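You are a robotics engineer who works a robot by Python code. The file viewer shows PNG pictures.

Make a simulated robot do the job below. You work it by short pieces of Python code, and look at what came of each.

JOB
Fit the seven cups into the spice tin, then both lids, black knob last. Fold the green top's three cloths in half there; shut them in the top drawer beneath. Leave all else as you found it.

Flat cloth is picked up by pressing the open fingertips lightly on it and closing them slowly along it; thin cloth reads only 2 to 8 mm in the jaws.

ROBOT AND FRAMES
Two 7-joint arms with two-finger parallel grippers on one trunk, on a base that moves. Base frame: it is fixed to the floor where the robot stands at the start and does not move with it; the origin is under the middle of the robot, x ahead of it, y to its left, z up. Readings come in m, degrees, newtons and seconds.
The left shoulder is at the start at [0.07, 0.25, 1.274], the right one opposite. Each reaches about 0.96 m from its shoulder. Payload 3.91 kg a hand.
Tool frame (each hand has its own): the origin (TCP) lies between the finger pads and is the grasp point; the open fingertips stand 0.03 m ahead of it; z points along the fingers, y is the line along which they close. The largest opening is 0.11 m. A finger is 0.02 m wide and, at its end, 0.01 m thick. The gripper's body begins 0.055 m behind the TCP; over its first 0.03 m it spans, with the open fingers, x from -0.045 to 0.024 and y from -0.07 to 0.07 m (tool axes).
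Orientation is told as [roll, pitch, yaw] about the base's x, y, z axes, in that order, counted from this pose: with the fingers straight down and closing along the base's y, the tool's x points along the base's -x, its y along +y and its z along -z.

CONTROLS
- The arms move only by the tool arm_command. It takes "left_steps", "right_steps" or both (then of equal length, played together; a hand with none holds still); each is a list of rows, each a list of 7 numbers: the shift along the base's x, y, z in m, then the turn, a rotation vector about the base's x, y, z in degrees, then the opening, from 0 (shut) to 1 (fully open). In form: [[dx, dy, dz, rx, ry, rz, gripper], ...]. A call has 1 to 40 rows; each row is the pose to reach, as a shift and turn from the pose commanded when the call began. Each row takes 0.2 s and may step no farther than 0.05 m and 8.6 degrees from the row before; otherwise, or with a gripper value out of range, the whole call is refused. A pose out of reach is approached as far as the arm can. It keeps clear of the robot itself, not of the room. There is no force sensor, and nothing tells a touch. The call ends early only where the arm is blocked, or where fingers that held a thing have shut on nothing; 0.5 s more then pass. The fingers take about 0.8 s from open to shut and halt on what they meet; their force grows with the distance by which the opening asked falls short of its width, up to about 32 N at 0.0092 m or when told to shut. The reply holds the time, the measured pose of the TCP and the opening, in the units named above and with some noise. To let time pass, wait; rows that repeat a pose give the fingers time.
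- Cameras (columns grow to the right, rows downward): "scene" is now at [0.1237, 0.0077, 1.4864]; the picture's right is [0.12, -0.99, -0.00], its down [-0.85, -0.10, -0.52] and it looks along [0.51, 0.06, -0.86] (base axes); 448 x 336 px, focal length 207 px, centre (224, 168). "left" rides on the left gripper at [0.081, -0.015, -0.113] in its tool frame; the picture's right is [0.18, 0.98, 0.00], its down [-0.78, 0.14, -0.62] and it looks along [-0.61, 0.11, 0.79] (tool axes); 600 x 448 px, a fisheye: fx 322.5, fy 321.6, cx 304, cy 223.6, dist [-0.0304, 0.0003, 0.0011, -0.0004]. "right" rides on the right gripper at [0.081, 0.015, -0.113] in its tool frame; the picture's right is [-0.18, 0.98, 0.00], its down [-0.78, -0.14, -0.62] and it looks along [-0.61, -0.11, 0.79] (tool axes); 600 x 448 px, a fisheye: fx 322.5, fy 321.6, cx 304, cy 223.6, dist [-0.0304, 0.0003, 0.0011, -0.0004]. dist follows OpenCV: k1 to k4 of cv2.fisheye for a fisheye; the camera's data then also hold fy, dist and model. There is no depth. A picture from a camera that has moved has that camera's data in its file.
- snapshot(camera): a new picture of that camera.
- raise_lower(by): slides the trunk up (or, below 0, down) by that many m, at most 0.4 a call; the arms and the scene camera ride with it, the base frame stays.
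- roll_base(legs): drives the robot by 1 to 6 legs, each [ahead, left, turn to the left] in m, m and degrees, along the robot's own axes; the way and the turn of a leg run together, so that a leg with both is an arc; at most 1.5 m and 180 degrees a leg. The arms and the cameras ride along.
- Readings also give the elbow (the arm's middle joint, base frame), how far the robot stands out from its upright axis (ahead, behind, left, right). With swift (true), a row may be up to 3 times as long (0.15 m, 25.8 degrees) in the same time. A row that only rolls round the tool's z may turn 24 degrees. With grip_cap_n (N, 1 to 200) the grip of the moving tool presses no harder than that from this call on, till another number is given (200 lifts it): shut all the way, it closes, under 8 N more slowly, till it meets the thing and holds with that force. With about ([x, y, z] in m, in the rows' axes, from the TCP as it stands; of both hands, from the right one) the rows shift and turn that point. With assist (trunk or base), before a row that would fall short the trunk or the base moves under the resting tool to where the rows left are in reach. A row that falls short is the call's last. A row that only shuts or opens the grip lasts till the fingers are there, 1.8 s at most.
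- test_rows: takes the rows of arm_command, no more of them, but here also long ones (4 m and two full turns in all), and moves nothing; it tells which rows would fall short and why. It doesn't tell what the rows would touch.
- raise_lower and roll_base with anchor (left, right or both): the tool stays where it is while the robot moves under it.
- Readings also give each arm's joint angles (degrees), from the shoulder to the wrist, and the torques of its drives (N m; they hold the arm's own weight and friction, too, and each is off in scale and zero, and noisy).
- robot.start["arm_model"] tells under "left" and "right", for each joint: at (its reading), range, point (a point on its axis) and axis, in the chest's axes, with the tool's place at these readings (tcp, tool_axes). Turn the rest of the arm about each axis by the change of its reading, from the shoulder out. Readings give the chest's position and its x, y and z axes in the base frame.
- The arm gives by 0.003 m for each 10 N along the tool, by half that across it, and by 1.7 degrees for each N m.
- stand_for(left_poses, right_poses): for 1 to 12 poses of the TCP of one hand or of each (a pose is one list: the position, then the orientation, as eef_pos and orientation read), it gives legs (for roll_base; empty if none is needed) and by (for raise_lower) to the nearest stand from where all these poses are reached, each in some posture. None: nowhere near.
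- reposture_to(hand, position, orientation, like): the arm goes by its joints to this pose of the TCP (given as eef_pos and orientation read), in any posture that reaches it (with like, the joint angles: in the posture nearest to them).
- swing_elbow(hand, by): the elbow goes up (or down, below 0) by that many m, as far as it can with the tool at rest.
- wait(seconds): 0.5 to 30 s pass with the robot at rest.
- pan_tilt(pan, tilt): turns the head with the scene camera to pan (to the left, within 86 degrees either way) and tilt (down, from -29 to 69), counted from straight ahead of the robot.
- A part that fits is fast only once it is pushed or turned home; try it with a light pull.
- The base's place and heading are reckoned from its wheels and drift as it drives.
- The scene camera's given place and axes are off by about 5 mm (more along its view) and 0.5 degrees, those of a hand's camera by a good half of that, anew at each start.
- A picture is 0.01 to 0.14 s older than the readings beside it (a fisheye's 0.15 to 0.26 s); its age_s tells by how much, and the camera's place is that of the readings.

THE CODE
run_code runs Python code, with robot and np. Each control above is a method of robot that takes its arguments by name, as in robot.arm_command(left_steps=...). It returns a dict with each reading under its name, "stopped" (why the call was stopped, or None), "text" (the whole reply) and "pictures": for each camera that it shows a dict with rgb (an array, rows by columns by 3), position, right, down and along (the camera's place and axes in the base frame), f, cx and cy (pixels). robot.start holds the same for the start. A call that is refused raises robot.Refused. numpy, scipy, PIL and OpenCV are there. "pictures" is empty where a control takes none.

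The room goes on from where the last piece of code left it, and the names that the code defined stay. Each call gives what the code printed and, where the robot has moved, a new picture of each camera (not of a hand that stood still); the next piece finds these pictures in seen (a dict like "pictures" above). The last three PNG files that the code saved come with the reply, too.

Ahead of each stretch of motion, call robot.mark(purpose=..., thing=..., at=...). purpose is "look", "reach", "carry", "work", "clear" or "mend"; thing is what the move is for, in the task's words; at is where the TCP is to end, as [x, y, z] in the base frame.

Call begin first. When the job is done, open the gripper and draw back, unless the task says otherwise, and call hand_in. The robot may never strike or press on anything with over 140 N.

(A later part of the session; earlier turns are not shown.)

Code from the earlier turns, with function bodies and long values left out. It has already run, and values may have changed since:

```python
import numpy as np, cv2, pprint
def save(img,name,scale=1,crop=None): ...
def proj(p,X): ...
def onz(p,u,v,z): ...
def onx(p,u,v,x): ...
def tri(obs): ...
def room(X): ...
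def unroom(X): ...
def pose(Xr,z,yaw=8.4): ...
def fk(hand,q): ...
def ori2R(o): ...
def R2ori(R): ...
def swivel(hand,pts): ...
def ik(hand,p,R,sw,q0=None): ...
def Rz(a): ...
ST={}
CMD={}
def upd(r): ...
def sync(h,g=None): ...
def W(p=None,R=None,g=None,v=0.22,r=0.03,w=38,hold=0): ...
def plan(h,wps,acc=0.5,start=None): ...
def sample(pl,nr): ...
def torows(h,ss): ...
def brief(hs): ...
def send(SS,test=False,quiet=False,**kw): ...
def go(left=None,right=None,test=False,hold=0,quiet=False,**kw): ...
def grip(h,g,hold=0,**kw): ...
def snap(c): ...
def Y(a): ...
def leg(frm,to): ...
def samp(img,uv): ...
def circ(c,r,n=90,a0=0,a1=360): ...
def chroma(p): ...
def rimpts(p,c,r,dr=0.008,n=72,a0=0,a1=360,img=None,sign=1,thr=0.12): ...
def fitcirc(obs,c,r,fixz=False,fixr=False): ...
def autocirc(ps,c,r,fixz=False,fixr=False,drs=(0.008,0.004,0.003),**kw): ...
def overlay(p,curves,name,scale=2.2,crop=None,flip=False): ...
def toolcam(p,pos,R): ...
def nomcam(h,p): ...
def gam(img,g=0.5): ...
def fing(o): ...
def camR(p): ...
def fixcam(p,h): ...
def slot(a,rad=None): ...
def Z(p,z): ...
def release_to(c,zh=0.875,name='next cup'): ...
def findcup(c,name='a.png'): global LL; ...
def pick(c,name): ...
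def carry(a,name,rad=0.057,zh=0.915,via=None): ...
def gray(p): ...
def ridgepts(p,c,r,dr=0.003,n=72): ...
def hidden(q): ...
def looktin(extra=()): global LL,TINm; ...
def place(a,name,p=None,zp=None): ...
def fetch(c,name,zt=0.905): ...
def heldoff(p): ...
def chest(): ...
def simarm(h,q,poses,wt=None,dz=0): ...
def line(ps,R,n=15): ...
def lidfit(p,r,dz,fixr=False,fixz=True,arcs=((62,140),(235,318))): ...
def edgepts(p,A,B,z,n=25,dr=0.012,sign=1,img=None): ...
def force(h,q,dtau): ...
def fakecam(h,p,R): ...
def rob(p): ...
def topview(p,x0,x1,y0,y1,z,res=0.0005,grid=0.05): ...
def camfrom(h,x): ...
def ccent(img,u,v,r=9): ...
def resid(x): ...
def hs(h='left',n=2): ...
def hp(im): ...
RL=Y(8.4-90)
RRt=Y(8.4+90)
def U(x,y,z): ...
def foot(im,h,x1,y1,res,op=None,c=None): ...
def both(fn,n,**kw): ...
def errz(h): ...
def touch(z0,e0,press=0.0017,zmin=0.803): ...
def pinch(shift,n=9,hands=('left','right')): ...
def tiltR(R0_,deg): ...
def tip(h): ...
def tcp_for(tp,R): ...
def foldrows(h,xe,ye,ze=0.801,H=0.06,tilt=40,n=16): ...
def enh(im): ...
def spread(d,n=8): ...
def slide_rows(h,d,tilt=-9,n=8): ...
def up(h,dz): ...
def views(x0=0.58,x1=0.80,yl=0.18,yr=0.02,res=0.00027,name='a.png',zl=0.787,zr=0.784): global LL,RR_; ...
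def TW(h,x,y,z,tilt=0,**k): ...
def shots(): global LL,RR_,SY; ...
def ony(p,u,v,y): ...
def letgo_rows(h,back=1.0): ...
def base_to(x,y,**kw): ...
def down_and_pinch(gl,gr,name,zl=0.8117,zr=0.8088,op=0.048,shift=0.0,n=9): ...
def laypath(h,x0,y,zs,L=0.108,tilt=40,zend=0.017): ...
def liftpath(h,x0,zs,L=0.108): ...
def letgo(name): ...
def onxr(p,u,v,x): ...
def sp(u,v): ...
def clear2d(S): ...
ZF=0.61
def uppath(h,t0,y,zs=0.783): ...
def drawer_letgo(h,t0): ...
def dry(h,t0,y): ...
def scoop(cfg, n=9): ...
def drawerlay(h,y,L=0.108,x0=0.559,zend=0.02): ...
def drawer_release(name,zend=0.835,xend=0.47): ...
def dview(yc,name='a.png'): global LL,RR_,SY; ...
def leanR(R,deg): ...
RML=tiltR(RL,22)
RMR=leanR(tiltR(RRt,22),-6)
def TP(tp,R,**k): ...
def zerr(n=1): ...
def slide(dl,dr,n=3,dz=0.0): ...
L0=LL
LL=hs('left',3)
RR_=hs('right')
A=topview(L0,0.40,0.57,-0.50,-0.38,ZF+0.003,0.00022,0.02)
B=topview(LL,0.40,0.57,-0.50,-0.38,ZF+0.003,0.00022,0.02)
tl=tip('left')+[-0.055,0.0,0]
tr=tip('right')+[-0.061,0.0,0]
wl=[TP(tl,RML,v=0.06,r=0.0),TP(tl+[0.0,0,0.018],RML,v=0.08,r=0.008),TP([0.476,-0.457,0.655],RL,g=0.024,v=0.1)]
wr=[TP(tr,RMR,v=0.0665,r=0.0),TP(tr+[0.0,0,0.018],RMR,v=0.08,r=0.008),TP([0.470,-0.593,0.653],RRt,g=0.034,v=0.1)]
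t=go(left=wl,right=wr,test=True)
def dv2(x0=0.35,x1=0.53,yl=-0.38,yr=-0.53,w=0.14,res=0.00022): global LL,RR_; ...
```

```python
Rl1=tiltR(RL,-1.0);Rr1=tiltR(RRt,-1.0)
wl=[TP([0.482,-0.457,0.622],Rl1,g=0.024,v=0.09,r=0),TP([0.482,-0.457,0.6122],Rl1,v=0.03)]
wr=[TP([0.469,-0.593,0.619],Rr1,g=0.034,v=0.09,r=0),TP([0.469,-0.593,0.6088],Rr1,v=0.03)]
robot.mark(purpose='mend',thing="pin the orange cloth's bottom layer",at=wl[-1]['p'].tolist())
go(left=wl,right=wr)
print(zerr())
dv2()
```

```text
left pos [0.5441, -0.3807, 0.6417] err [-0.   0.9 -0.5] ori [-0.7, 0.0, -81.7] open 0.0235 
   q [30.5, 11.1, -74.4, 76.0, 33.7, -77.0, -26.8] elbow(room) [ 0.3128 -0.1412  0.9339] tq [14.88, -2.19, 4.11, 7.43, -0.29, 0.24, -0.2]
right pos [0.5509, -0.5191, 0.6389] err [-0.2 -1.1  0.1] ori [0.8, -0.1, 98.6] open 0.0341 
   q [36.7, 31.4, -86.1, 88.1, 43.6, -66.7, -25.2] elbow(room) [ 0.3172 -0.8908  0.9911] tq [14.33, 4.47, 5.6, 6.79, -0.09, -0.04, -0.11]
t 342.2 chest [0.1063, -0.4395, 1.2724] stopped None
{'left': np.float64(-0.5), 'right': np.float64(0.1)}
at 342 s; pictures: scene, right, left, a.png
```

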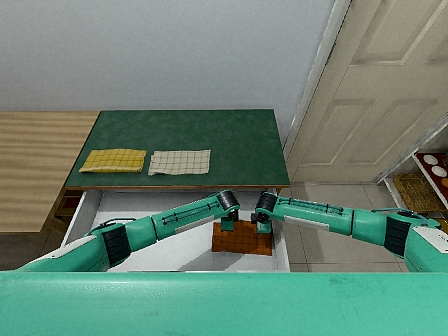

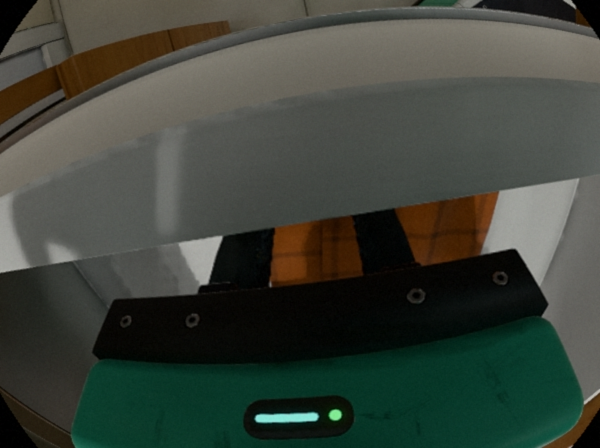

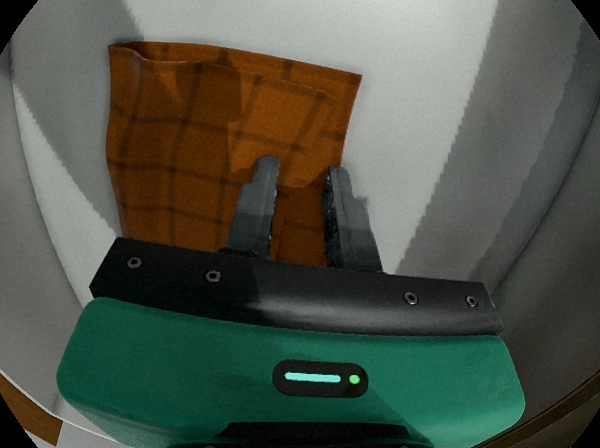

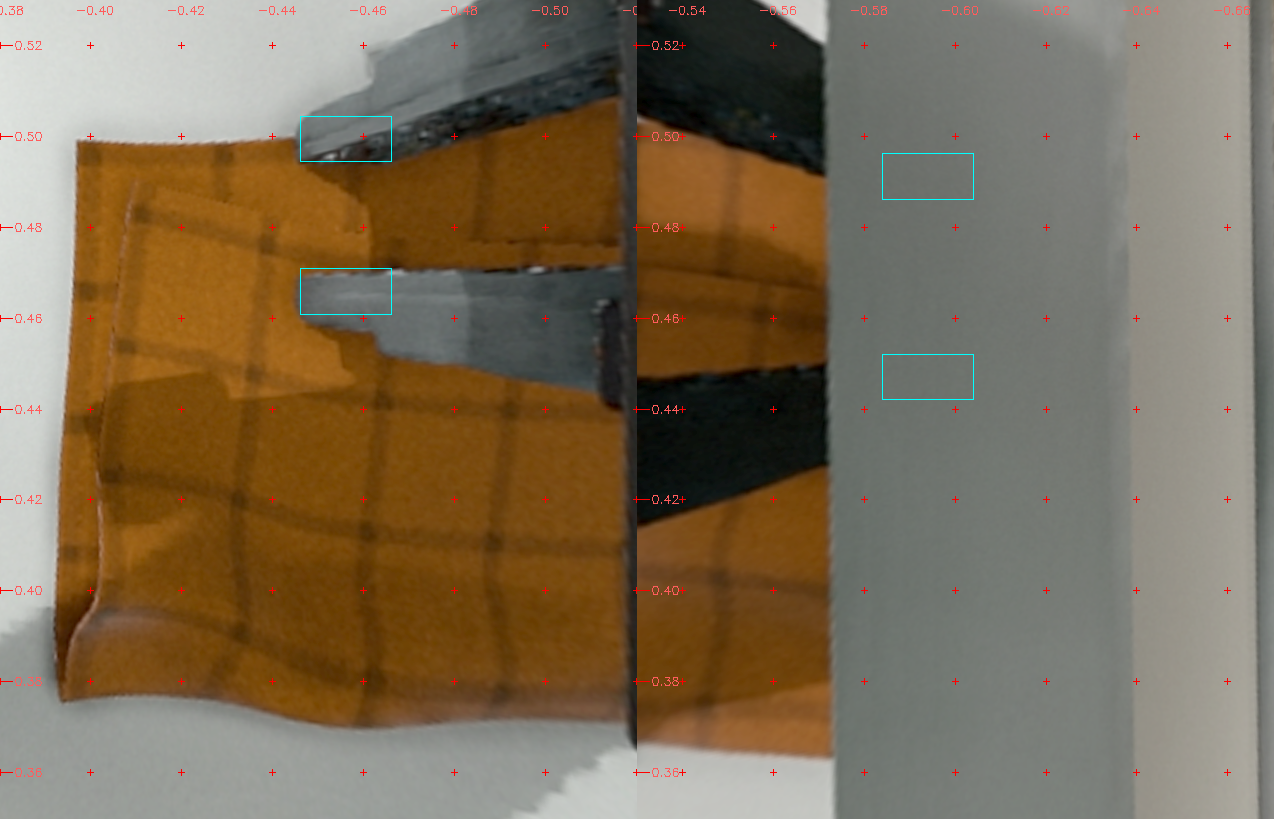

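```python
c={h:dict(CMD[h]) for h in CMD};n=5;SS={}
for h in c:
    g0=c[h]['g'];g1=0.008;pz=c[h]['p']-[0,0,0.0013]
    SS[h]=[(pz,c[h]['R'],g0)]+[(pz+U((g0-g1)/2*(i+1)/n,0,0),c[h]['R'],g0+(g1-g0)*(i+1)/n) for i in range(n)]
robot.mark(purpose='mend',thing="draw the orange cloth's top layer level",at=SS['left'][-1][0].tolist())
send(SS);print(zerr())
dv2()
save(gam(LL['rgb'],0.6),'b.png',4,(180,60,400,270))
```

```text
left pos [0.5521, -0.3793, 0.6415] err [0.1 1.1 0.6] ori [-1.0, 0.0, -81.8] open 0.0066 
   q [31.1, 10.6, -74.0, 74.5, 34.5, -76.8, -28.0] elbow(room) [ 0.3171 -0.1449  0.936 ] tq [15.44, -1.24, 4.64, 6.27, -0.39, 0.2, -0.3]
right pos [0.5643, -0.5179, 0.6386] err [ 0.3 -1.8  1.1] ori [1.0, -0.1, 98.3] open 0.0086 
   q [37.4, 30.6, -85.5, 86.0, 45.0, -66.6, -26.7] elbow(room) [ 0.3229 -0.8866  0.9919] tq [15.06, 3.89, 5.55, 5.51, -0.25, 0.04, -0.14]
t 343.8 chest [0.1059, -0.4394, 1.2723] stopped None
{'left': np.float64(0.6), 'right': np.float64(1.1)}
at 344 s; pictures: scene, right, left, a.png, b.png
```

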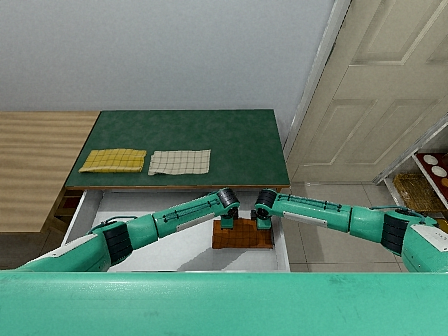

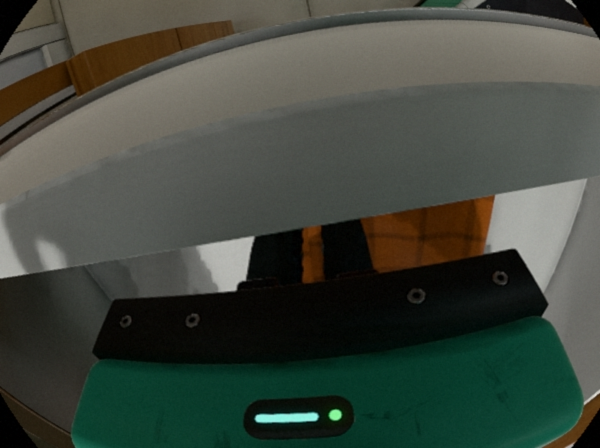

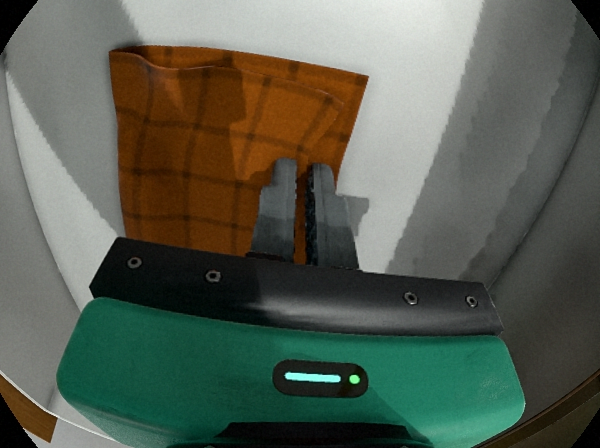

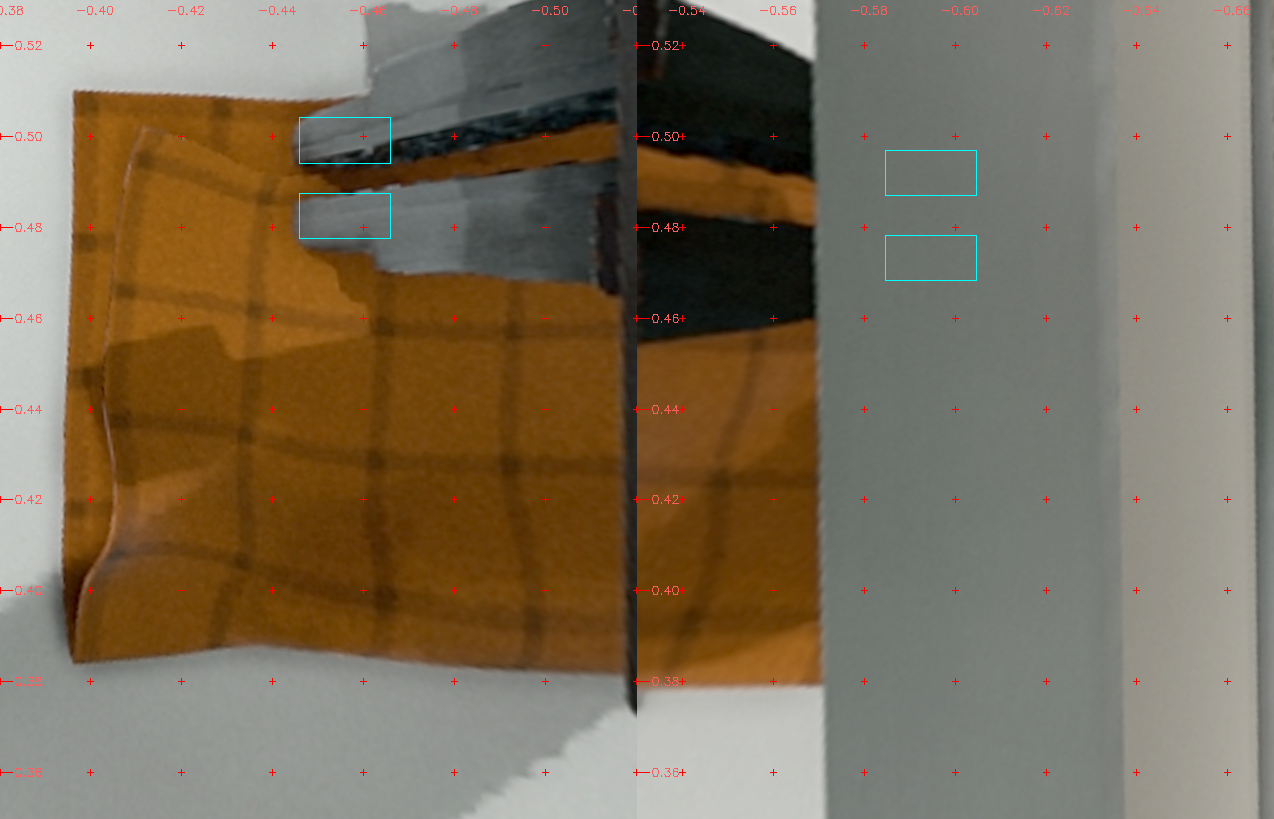

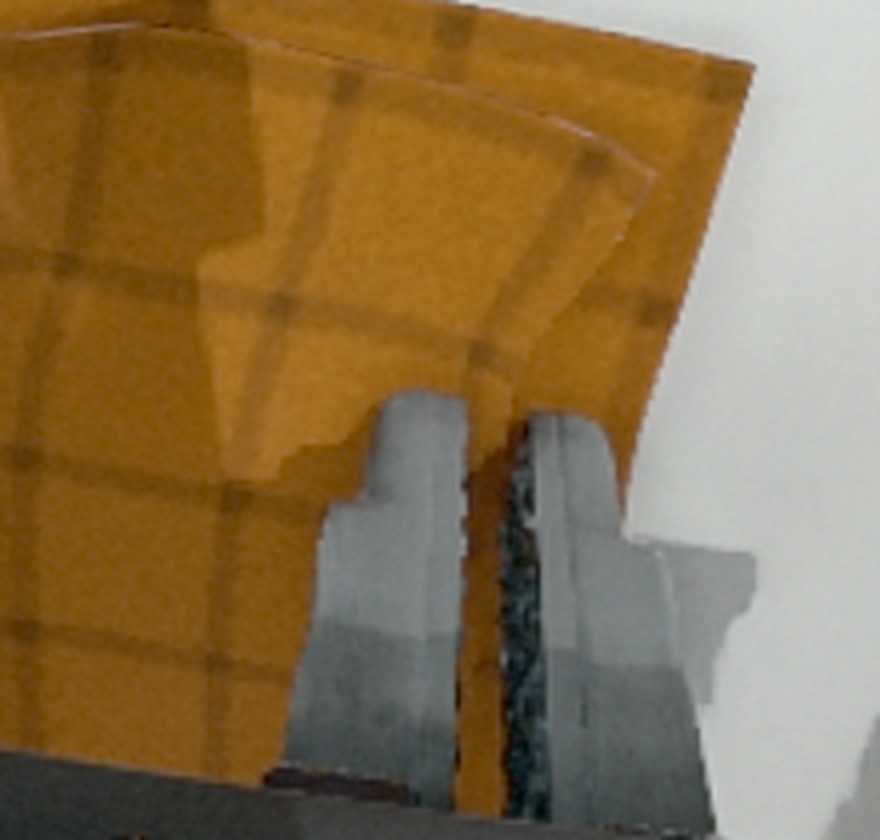

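```python
tl=tip('left');tr=tip('right')
wl=[TP(tl+[0,0,0.025],RL,g=0.008,v=0.09,r=0.01),TP([0.478,-0.445,0.77],RL,g=0.03,v=0.2,r=0.03),TP([0.50,-0.43,0.835],RL,g=0.044,v=0.18)]
wr=[TP(tr+[0,0,0.025],RRt,g=0.008,v=0.09,r=0.01),TP([0.476,-0.60,0.77],RRt,g=0.03,v=0.2,r=0.03),TP([0.50,-0.612,0.835],RRt,g=0.044,v=0.18)]
for h,w in(('left',wl),('right',wr)): print(h,clear2d(sample(plan(h,w),30)))
t=go(left=wl,right=wr,test=True);assert 'every row' in t['text']
robot.mark(purpose='clear',thing='folded orange cloth',at=wl[-1]['p'].tolist())
go(left=wl,right=wr,hold=1)
LL=hs('left',3);RR_=hs('right',3)
A=topview(LL,0.35,0.55,-0.68,-0.37,ZF+0.003,0.00044,0.02);B=topview(RR_,0.35,0.55,-0.68,-0.37,ZF+0.003,0.00044,0.02)
save(gam(np.hstack([A,B]),0.8),'a.png')
```

```text
left {'top': 0.0137, 'wall': 0.1205, 'panel': 0.1305, 'floor': 0.0048}
right {'top': 0.0217, 'wall': 0.1123, 'panel': 0.1238, 'floor': 0.0014}
test 8 rows: every row is in reach
left pos [0.5575, -0.3513, 0.8642] err [ 0.   1.  -0.8] ori [0.2, -0.1, -81.4] open 0.0439 
   q [39.6, 18.4, -65.1, 105.2, 44.2, -103.5, -19.7] elbow(room) [ 0.3605 -0.0916  0.982 ] tq [17.2, -0.31, 6.14, 6.45, -0.33, 0.17, -0.29]
right pos [0.5834, -0.5337, 0.8639] err [-0.6 -1.3 -1.1] ori [0.3, -0.2, 98.3] open 0.0445 
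   q [50.3, 41.8, -77.1, 113.8, 57.8, -88.1, -20.9] elbow(room) [ 0.3487 -0.9519  1.0779] tq [17.71, 3.68, 7.65, 6.05, 0.15, -0.14, -0.17]
t 346.6 chest [0.1068, -0.4395, 1.2731] stopped None
at 347 s; pictures: scene, right, left, a.png
```

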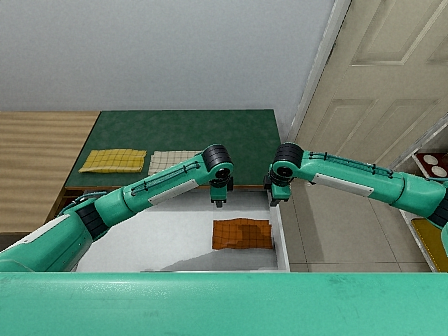

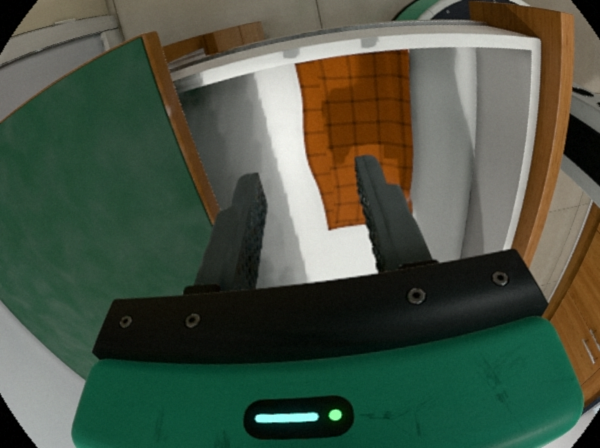

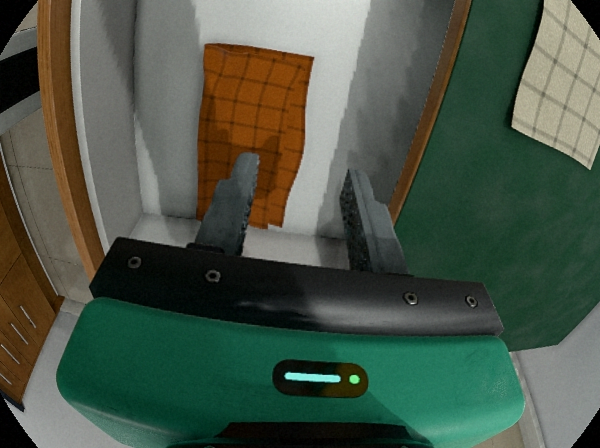

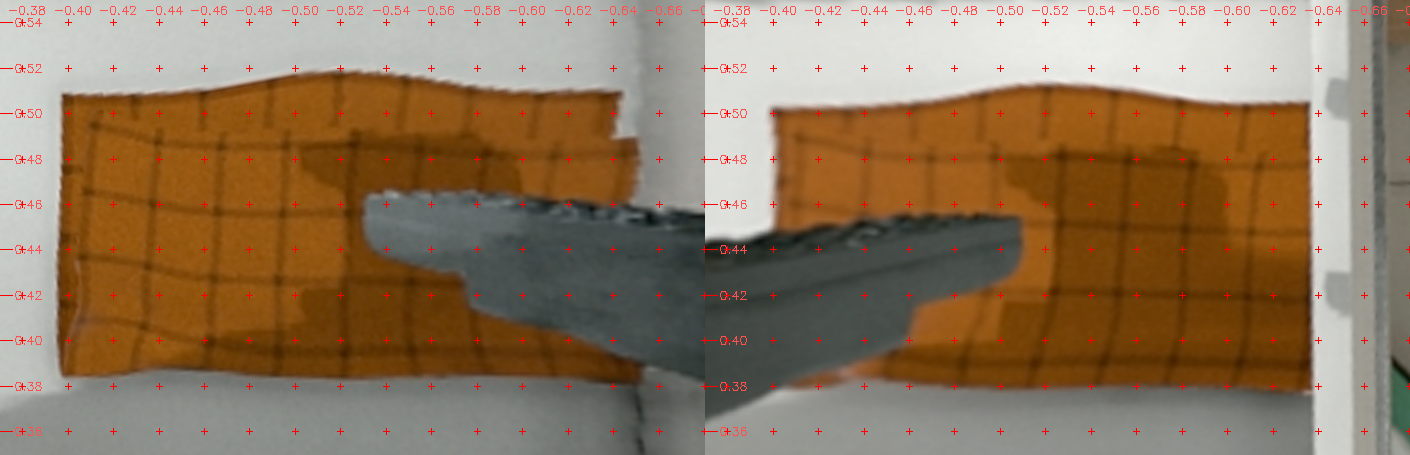

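```python
CMDg={h:CMD[h]['g'] for h in CMD}
robot.mark(purpose='reach',thing='folded cream cloth',at=U(0.50,-0.105,0.865).tolist())
base_to(0.034,-0.125)
print({h:(tip(h).round(3),CMD[h]['g']) for h in CMD})
ps=[snap('scene') for _ in range(4)];SY=dict(ps[-1]);SY['rgb']=np.mean([p['rgb'].astype(float) for p in ps],0).round().astype(np.uint8)
LL=hs('left',3);RR_=hs('right',3)
A=topview(LL,0.56,0.80,-0.30,0.17,0.787,0.0006,0.04);B=topview(RR_,0.56,0.80,-0.44,-0.06,0.784,0.0006,0.04)
save(gam(np.hstack([A,B]),0.8),'a.png')
```

```text
base [ 0.0348 -0.1269] 8.3 None
{'left': (array([ 0.5  , -0.106,  0.835]), 0.044), 'right': (array([ 0.5  , -0.29 ,  0.834]), 0.044)}
at 349 s; pictures: scene, right, left, a.png
```

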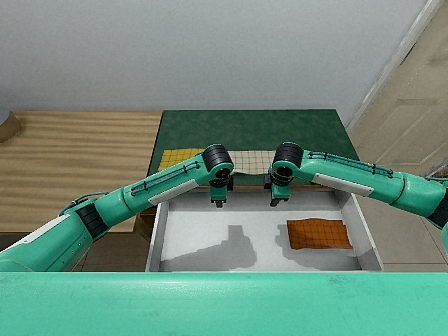

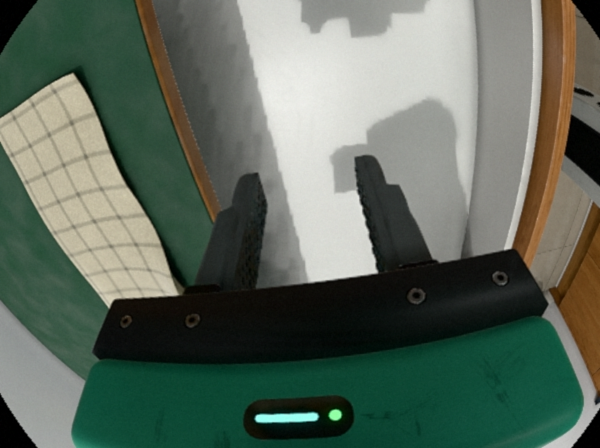

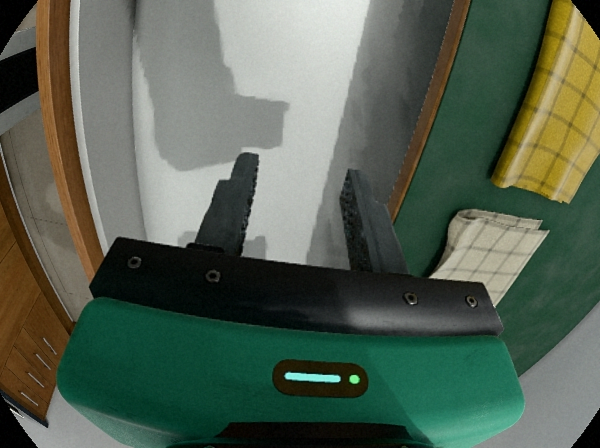

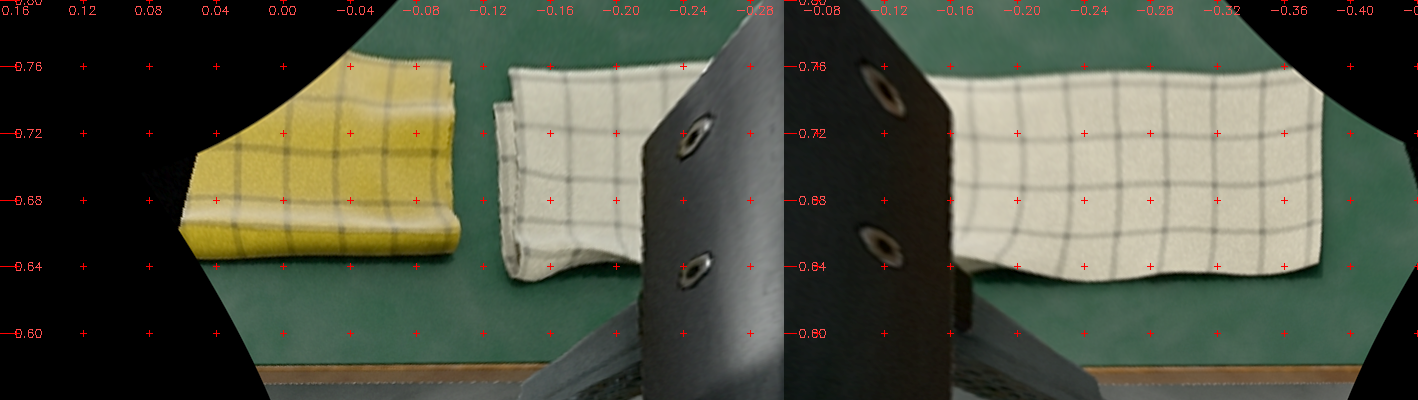

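```python
for h in CMD: CMD[h]['g']=0.044
wl=[TP([0.58,-0.14,0.852],RL,g=0.042,v=0.2,r=0.03),TP([0.645,-0.165,0.842],tiltR(RL,1.5),g=0.04,v=0.18)]
wr=[TP([0.58,-0.326,0.852],RRt,g=0.044,v=0.2,r=0.03),TP([0.647,-0.352,0.840],tiltR(RRt,2.5),g=0.044,v=0.18)]
t=go(left=wl,right=wr,test=True);assert 'every row' in t['text']
robot.mark(purpose='reach',thing='folded cream cloth',at=wl[-1]['p'].tolist())
go(left=wl,right=wr,hold=1)
LL=hs('left',3);RR_=hs('right',3)
A=foot(topview(LL,0.59,0.79,-0.26,-0.11,0.787,0.00024,0.02),'left',0.79,-0.11,0.00024)
B=foot(topview(RR_,0.59,0.79,-0.41,-0.26,0.784,0.00024,0.02),'right',0.79,-0.26,0.00024)
save(np.hstack([A,B]),'a.png')
save(np.hstack([LL['rgb'][60:260,230:480],RR_['rgb'][60:260,120:370]]),'b.png',2.8)
```

```text
test 6 rows: every row is in reach
left pos [0.6613, -0.0683, 0.8724] err [-0.1  0.8  0.4] ori [1.5, -0.1, -81.8] open 0.0409 
   q [51.5, 4.8, -63.5, 74.7, 45.4, -96.3, -32.9] elbow(room) [0.4242 0.1406 1.0311] tq [23.36, -2.38, 5.96, 6.66, -0.34, 0.28, -0.24]
right pos [0.6902, -0.2526, 0.8704] err [0.  1.3 0.4] ori [-2.6, -0.1, 98.2] open 0.0445 
   q [56.4, 39.6, -72.7, 91.4, 62.4, -83.5, -40.6] elbow(room) [ 0.3781 -0.6157  1.1011] tq [20.68, 4.67, 8.04, 5.29, -0.07, 0.1, -0.11]
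t 350.6 chest [0.0599, -0.1211, 1.2731] stopped None
at 351 s; pictures: scene, right, left, a.png, b.png
```

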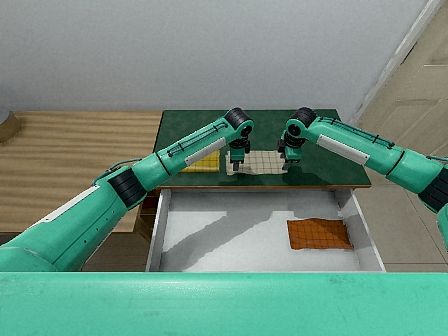

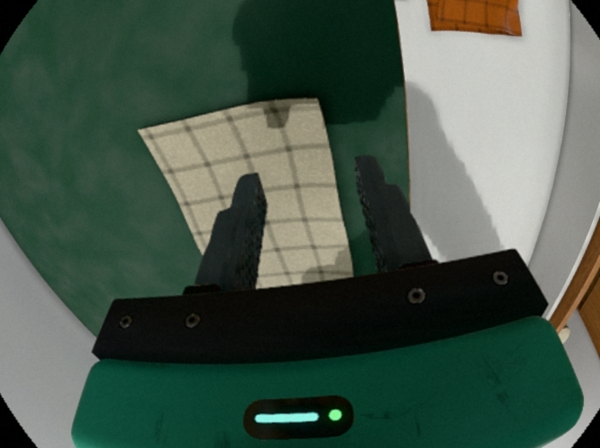

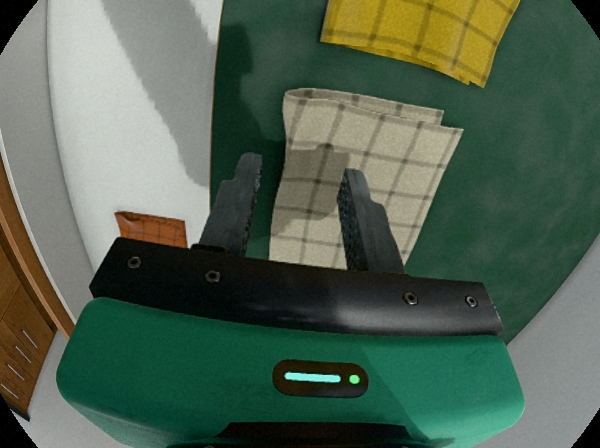

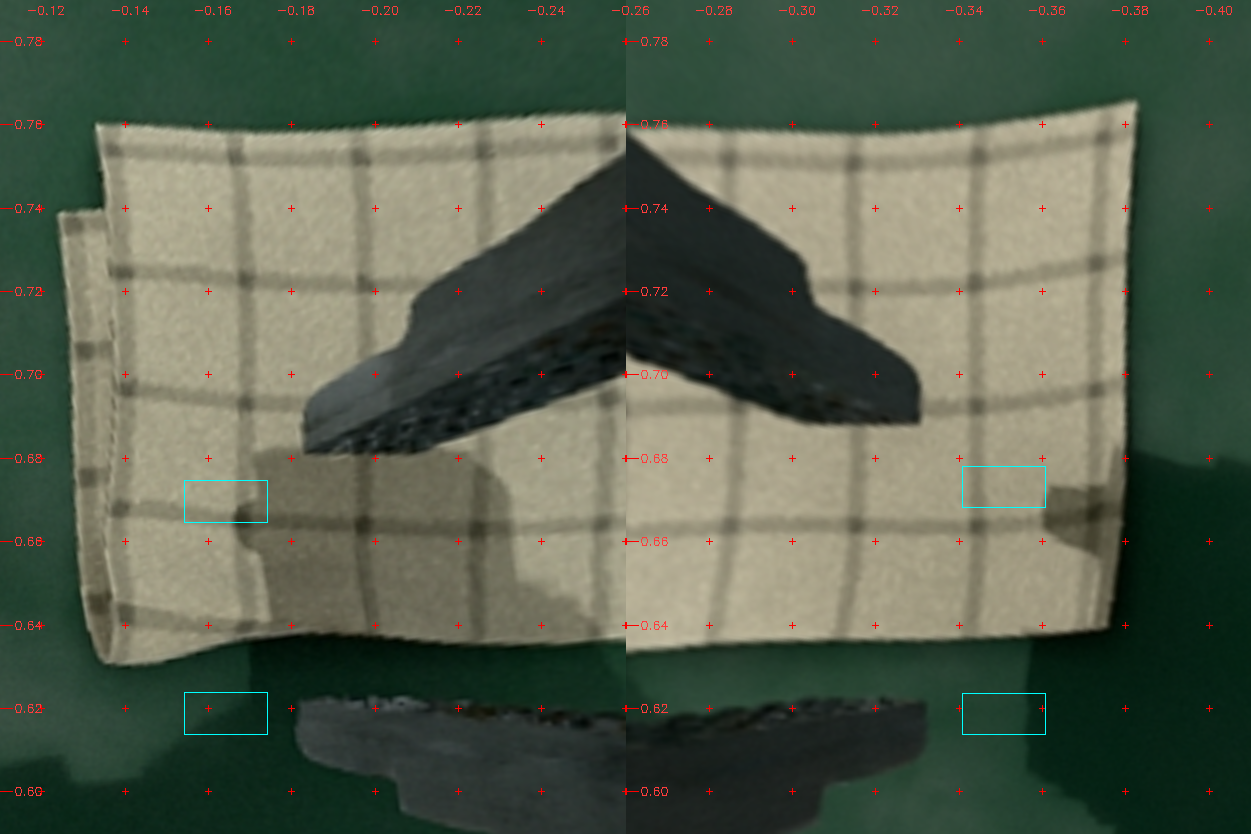

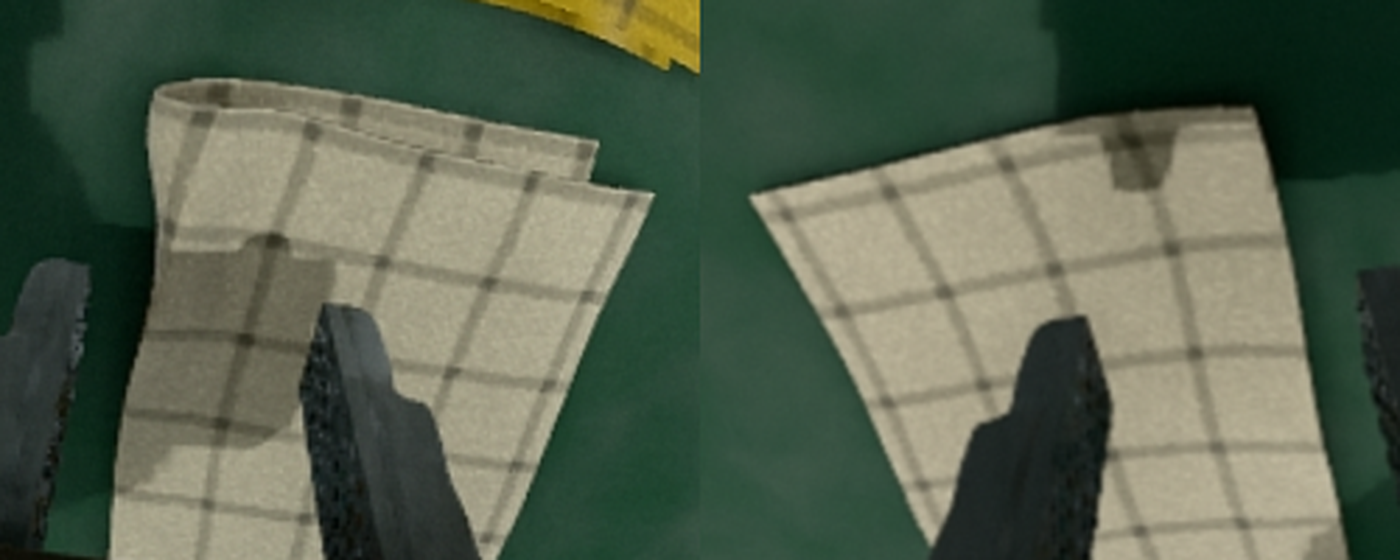

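```python
def fold_pinch(gl,gr,name,op=0.044,zl=0.7814,zr=0.7782,sh=0.018,tl=2.5):
    Rl=tiltR(RL,tl);Rr=tiltR(RRt,tl)
    wl=[TP([*gl,zl+0.028],Rl,g=op,v=0.12,r=0.008),TP([*gl,zl+0.010],Rl,v=0.1,r=0),TP([*gl,zl],Rl,v=0.03)]
    wr=[TP([*gr,zr+0.028],Rr,g=op,v=0.12,r=0.008),TP([*gr,zr+0.010],Rr,v=0.1,r=0),TP([*gr,zr],Rr,v=0.03)]
    robot.mark(purpose='reach',thing=name,at=wl[-1]['p'].tolist())
    go(left=wl,right=wr,quiet=True);ez={h:errz(h) for h in CMD};print('press',zerr(),ST['left_eef_pos'][2],ST['right_eef_pos'][2])
    assert min(ez.values())>0.0008,'no contact yet'
    robot.mark(purpose='work',thing='pinch the '+name,at=(wl[-1]['p']+U(sh,0,0)).tolist())
    scoop({h:(sh,tl,tl+1.5,float(np.clip(0.0035-ez[h],-0.002,0.0025))) for h in CMD})
    print(ST['left_opening'],ST['right_opening'],tip('left'),tip('right'))
fold_pinch((0.648,-0.164),(0.6525,-0.348),'folded cream cloth')
LL=hs('left',3);RR_=hs('right',3)
A=foot(topview(LL,0.61,0.79,-0.24,-0.11,0.787,0.00022,0.02),'left',0.79,-0.11,0.00022)
B=foot(topview(RR_,0.61,0.79,-0.41,-0.28,0.784,0.00022,0.02),'right',0.79,-0.28,0.00022)
save(np.hstack([A,B]),'a.png')
```

```text
press {'left': np.float64(2.9), 'right': np.float64(2.6)} 0.8143 0.8108
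left pos [0.6787, -0.0662, 0.8148] err [-2.  -0.9  4. ] ori [3.7, -0.2, -82.0] open 0.0062 
   q [49.7, 2.9, -65.3, 65.7, 42.1, -87.4, -36.8] elbow(room) [0.4169 0.1263 1.02  ] tq [20.64, 1.42, 4.51, 2.76, -1.25, 0.5, -0.25]
right pos [0.71, -0.2454, 0.8112] err [-2.1  1.2  3.9] ori [-4.0, 0.1, 98.6] open 0.0064 
   q [54.3, 35.2, -75.3, 81.7, 59.4, -76.5, -44.1] elbow(room) [ 0.3856 -0.5908  1.08  ] tq [20.19, 4.53, 6.46, 2.46, -0.95, 0.77, -0.2]
t 354.1 chest [0.0566, -0.121, 1.2728] stopped None
0.0062 0.0064 [ 0.666  -0.164   0.7808] [ 0.6705 -0.348   0.7773]
at 354 s; pictures: scene, right, left, a.png
```

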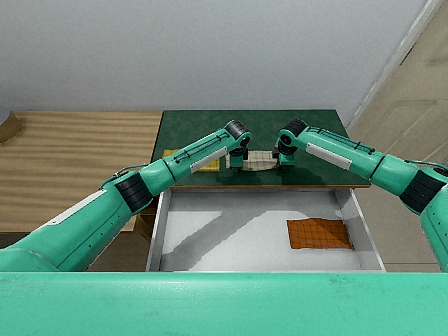

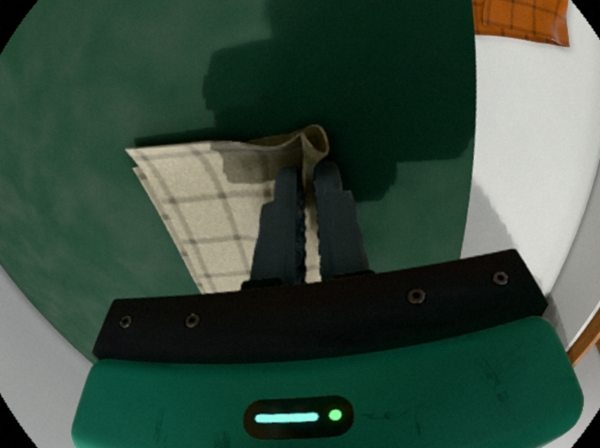

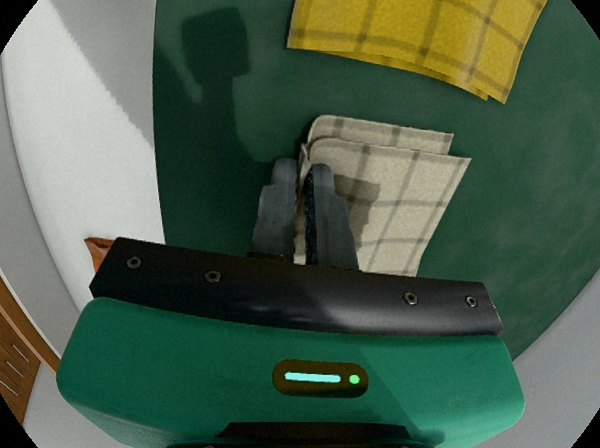

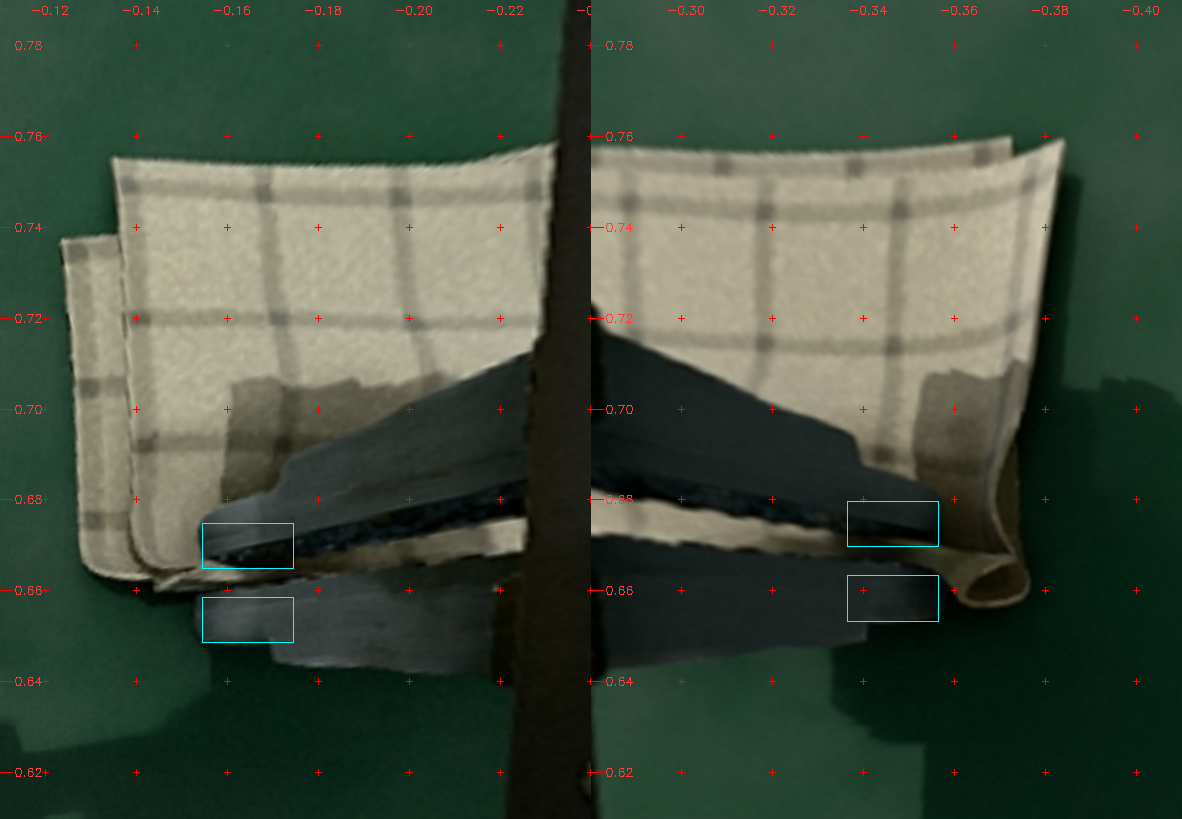

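```python
YC={'left':-0.184,'right':-0.368}
def uppath(h,t0,y,zs=0.783,L=0.095):
    return [TW(h,t0[0]-0.004,t0[1],zs+0.055,3,v=0.09,r=0.03),TW(h,t0[0]-0.04,t0[1]+0.25*(y-t0[1]),zs+L+0.02,3,v=0.11,r=0.025),TW(h,0.566,y,zs+L+0.014,5,v=0.10,r=0.025),TW(h,0.559,y,ZF+L+0.028,7,v=0.13)]
wl=uppath('left',tip('left'),YC['left']);wr=uppath('right',tip('right'),YC['right'])
for h,w in(('left',wl),('right',wr)): print(h,clear2d(sample(plan(h,w),30)[4:]))
t=go(left=wl,right=wr,test=True);assert 'every row' in t['text']
robot.mark(purpose='carry',thing='folded cream cloth into the drawer',at=wl[-1]['p'].tolist())
go(left=wl,right=wr,hold=1)
LL=hs('left',1);LL=hs('left',1);RR_=hs('right',1);SY=snap('scene');save(SY['rgb'],'b.png',8,(200,160,330,260))
save(np.hstack([gam(LL['rgb'][50:220,240:380],0.7),gam(RR_['rgb'][50:220,240:380],0.7)]),'a.png',5)
```

```text
left {'top': 0.0124, 'wall': 0.203, 'panel': 0.2011, 'floor': 0.1218}
right {'top': 0.0124, 'wall': 0.203, 'panel': 0.2011, 'floor': 0.1218}
test 16 rows: every row is in reach
left pos [0.5755, -0.0995, 0.7622] err [-0.8  1.4 -0.6] ori [7.1, -0.1, -81.6] open 0.0036 
   q [40.0, 6.8, -72.3, 81.2, 33.2, -86.4, -23.5] elbow(room) [0.3672 0.152  0.9723] tq [19.38, -2.56, 5.75, 6.57, -0.44, 0.15, -0.25]
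right pos [0.6036, -0.2818, 0.7637] err [0.5 1.1 0.9] ori [-6.9, 0.2, 98.4] open 0.0024 
   q [43.8, 45.4, -77.4, 99.3, 48.4, -71.0, -32.8] elbow(room) [ 0.3159 -0.6473  1.0641] tq [16.94, 6.73, 7.46, 5.72, -0.1, -0.17, -0.24]
t 358.7 chest [0.0593, -0.1211, 1.273] stopped None
at 359 s; pictures: scene, right, left, b.png, a.png
```

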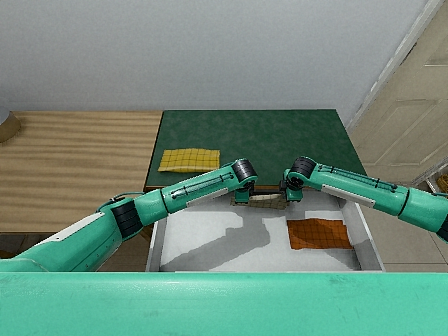

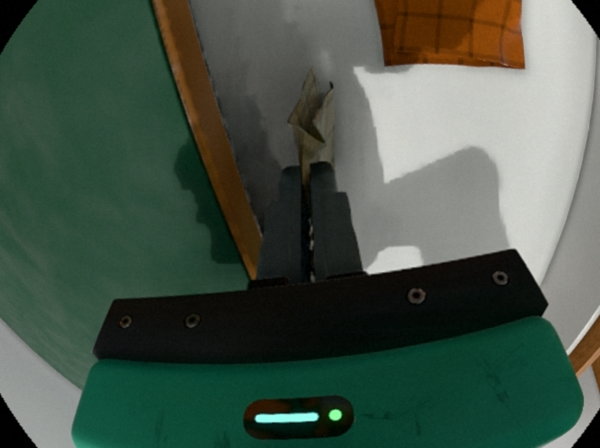

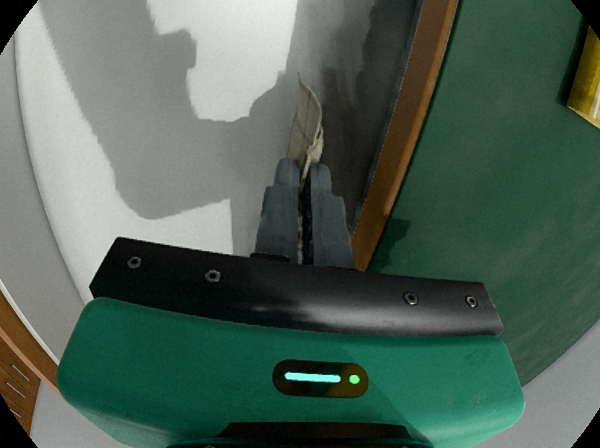

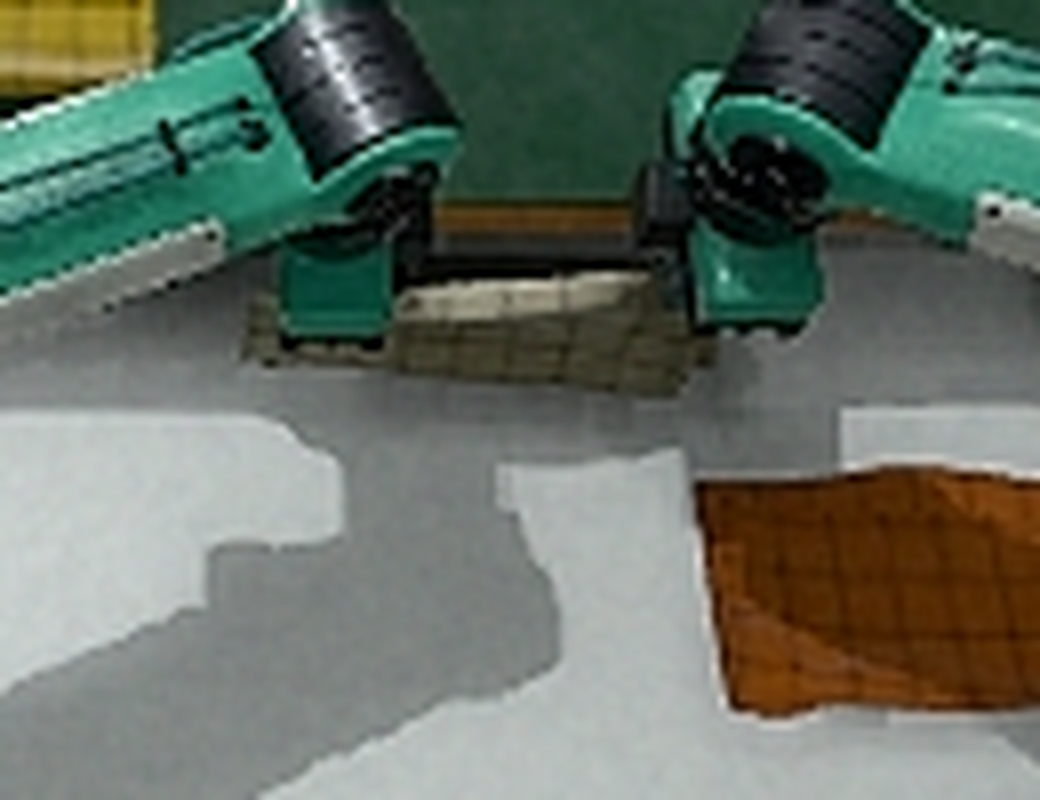

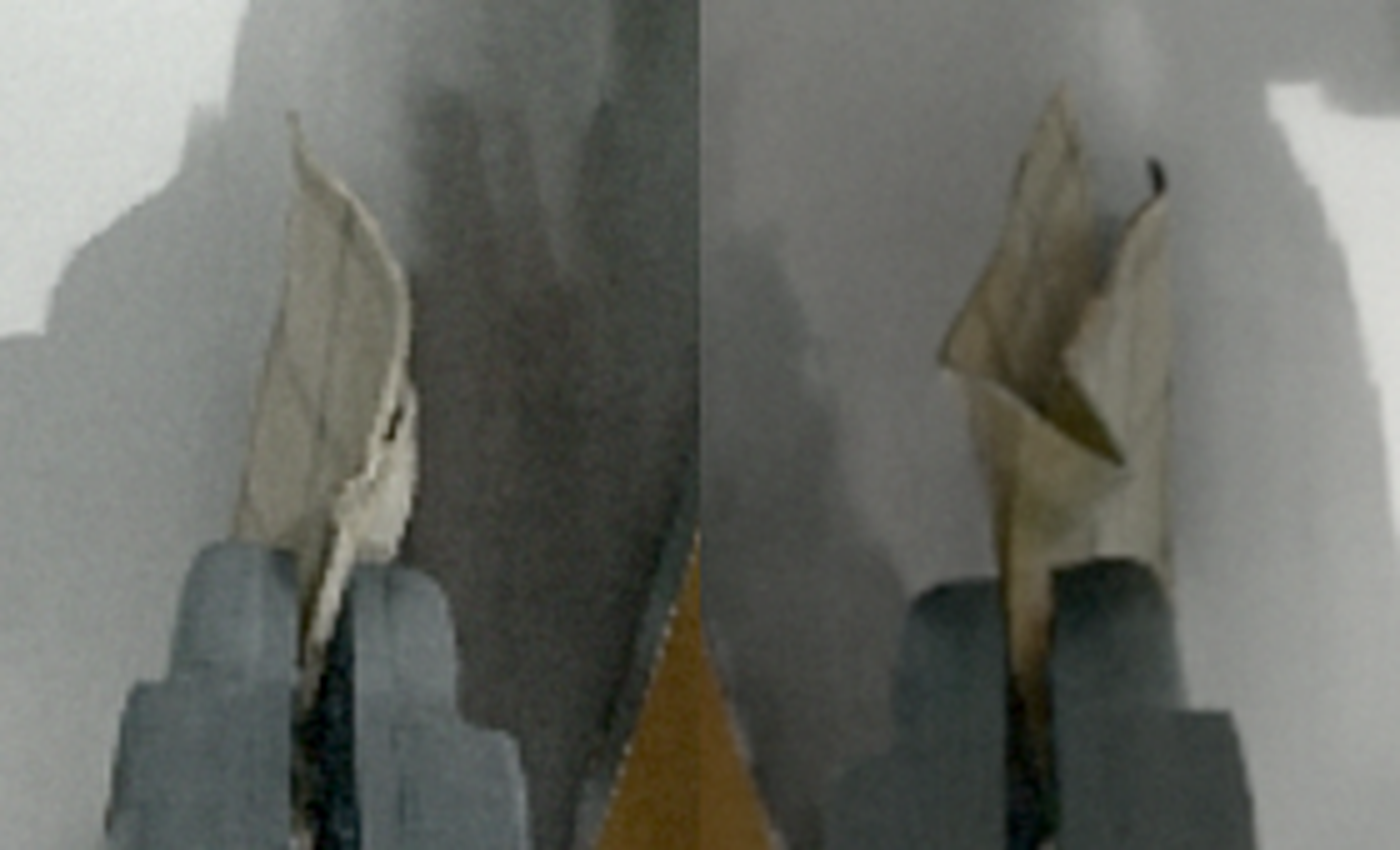

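```python
def drawerlay(h,y,L=0.108,x0=0.559,zend=0.02,tr=0.112):
    return [TW(h,x0-0.006,y,ZF+L-0.002,9,v=0.08,r=0.012),TW(h,x0-0.036,y,ZF+L-0.022,15,v=0.09,r=0.02),TW(h,x0-0.69*tr,y,ZF+0.046+0.4*(L-0.108),21,v=0.1,r=0.02),TW(h,x0-tr,y,ZF+zend,24,v=0.08)]
wl=drawerlay('left',YC['left'],0.094,zend=0.020,tr=0.108);wr=drawerlay('right',YC['right'],0.102,zend=0.017,tr=0.110)
for h,w in(('left',wl),('right',wr)):
    S=sample(plan(h,w),20);p,R,g=S[-1];print(h,clear2d(S),clear2d(drawer_letgo(h,room(p+0.03*R[:,2]))))
t=go(left=wl,right=wr,test=True);assert 'every row' in t['text']
robot.mark(purpose='carry',thing='lay the folded cream cloth in the drawer',at=wl[-1]['p'].tolist())
go(left=wl,right=wr,hold=1)
LL=hs('left');RR_=hs('right');SY=snap('scene');save(SY['rgb'],'b.png',8,(200,180,330,270))
A=topview(LL,0.42,0.58,-0.27,-0.12,ZF+0.003,0.00024,0.02);B=topview(RR_,0.42,0.58,-0.43,-0.28,ZF+0.003,0.00024,0.02)
save(np.hstack([A,B]),'a.png')
```

```text
left {'top': 0.0028, 'wall': 0.029, 'panel': 0.0357, 'floor': 0.0159} {'top': 0.0999, 'wall': 0.029, 'panel': 0.033, 'floor': 0.0148}
right {'top': 0.0108, 'wall': 0.0261, 'panel': 0.0337, 'floor': 0.0129} {'top': 0.1015, 'wall': 0.0259, 'panel': 0.0307, 'floor': 0.0118}
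test 10 rows: every row is in reach
left pos [0.4603, -0.1167, 0.6575] err [-0.7  1.2  0.1] ori [23.9, 0.1, -81.6] open 0.0035 
   q [26.0, 9.5, -85.1, 85.4, 2.8, -76.1, -5.8] elbow(room) [0.282  0.1705 0.9171] tq [12.15, -2.68, 4.23, 7.99, -0.61, -0.03, -0.34]
right pos [0.4861, -0.299, 0.6557] err [0.2 1.2 1.3] ori [-24.2, 0.0, 98.4] open 0.0024 
   q [23.2, 47.7, -81.7, 103.5, 5.9, -56.3, -8.7] elbow(room) [ 0.2231 -0.6587  1.013 ] tq [9.52, 9.77, 4.62, 7.46, -0.45, 0.03, -0.13]
t 361.5 chest [0.0581, -0.1212, 1.273] stopped None
at 362 s; pictures: scene, right, left, b.png, a.png
```

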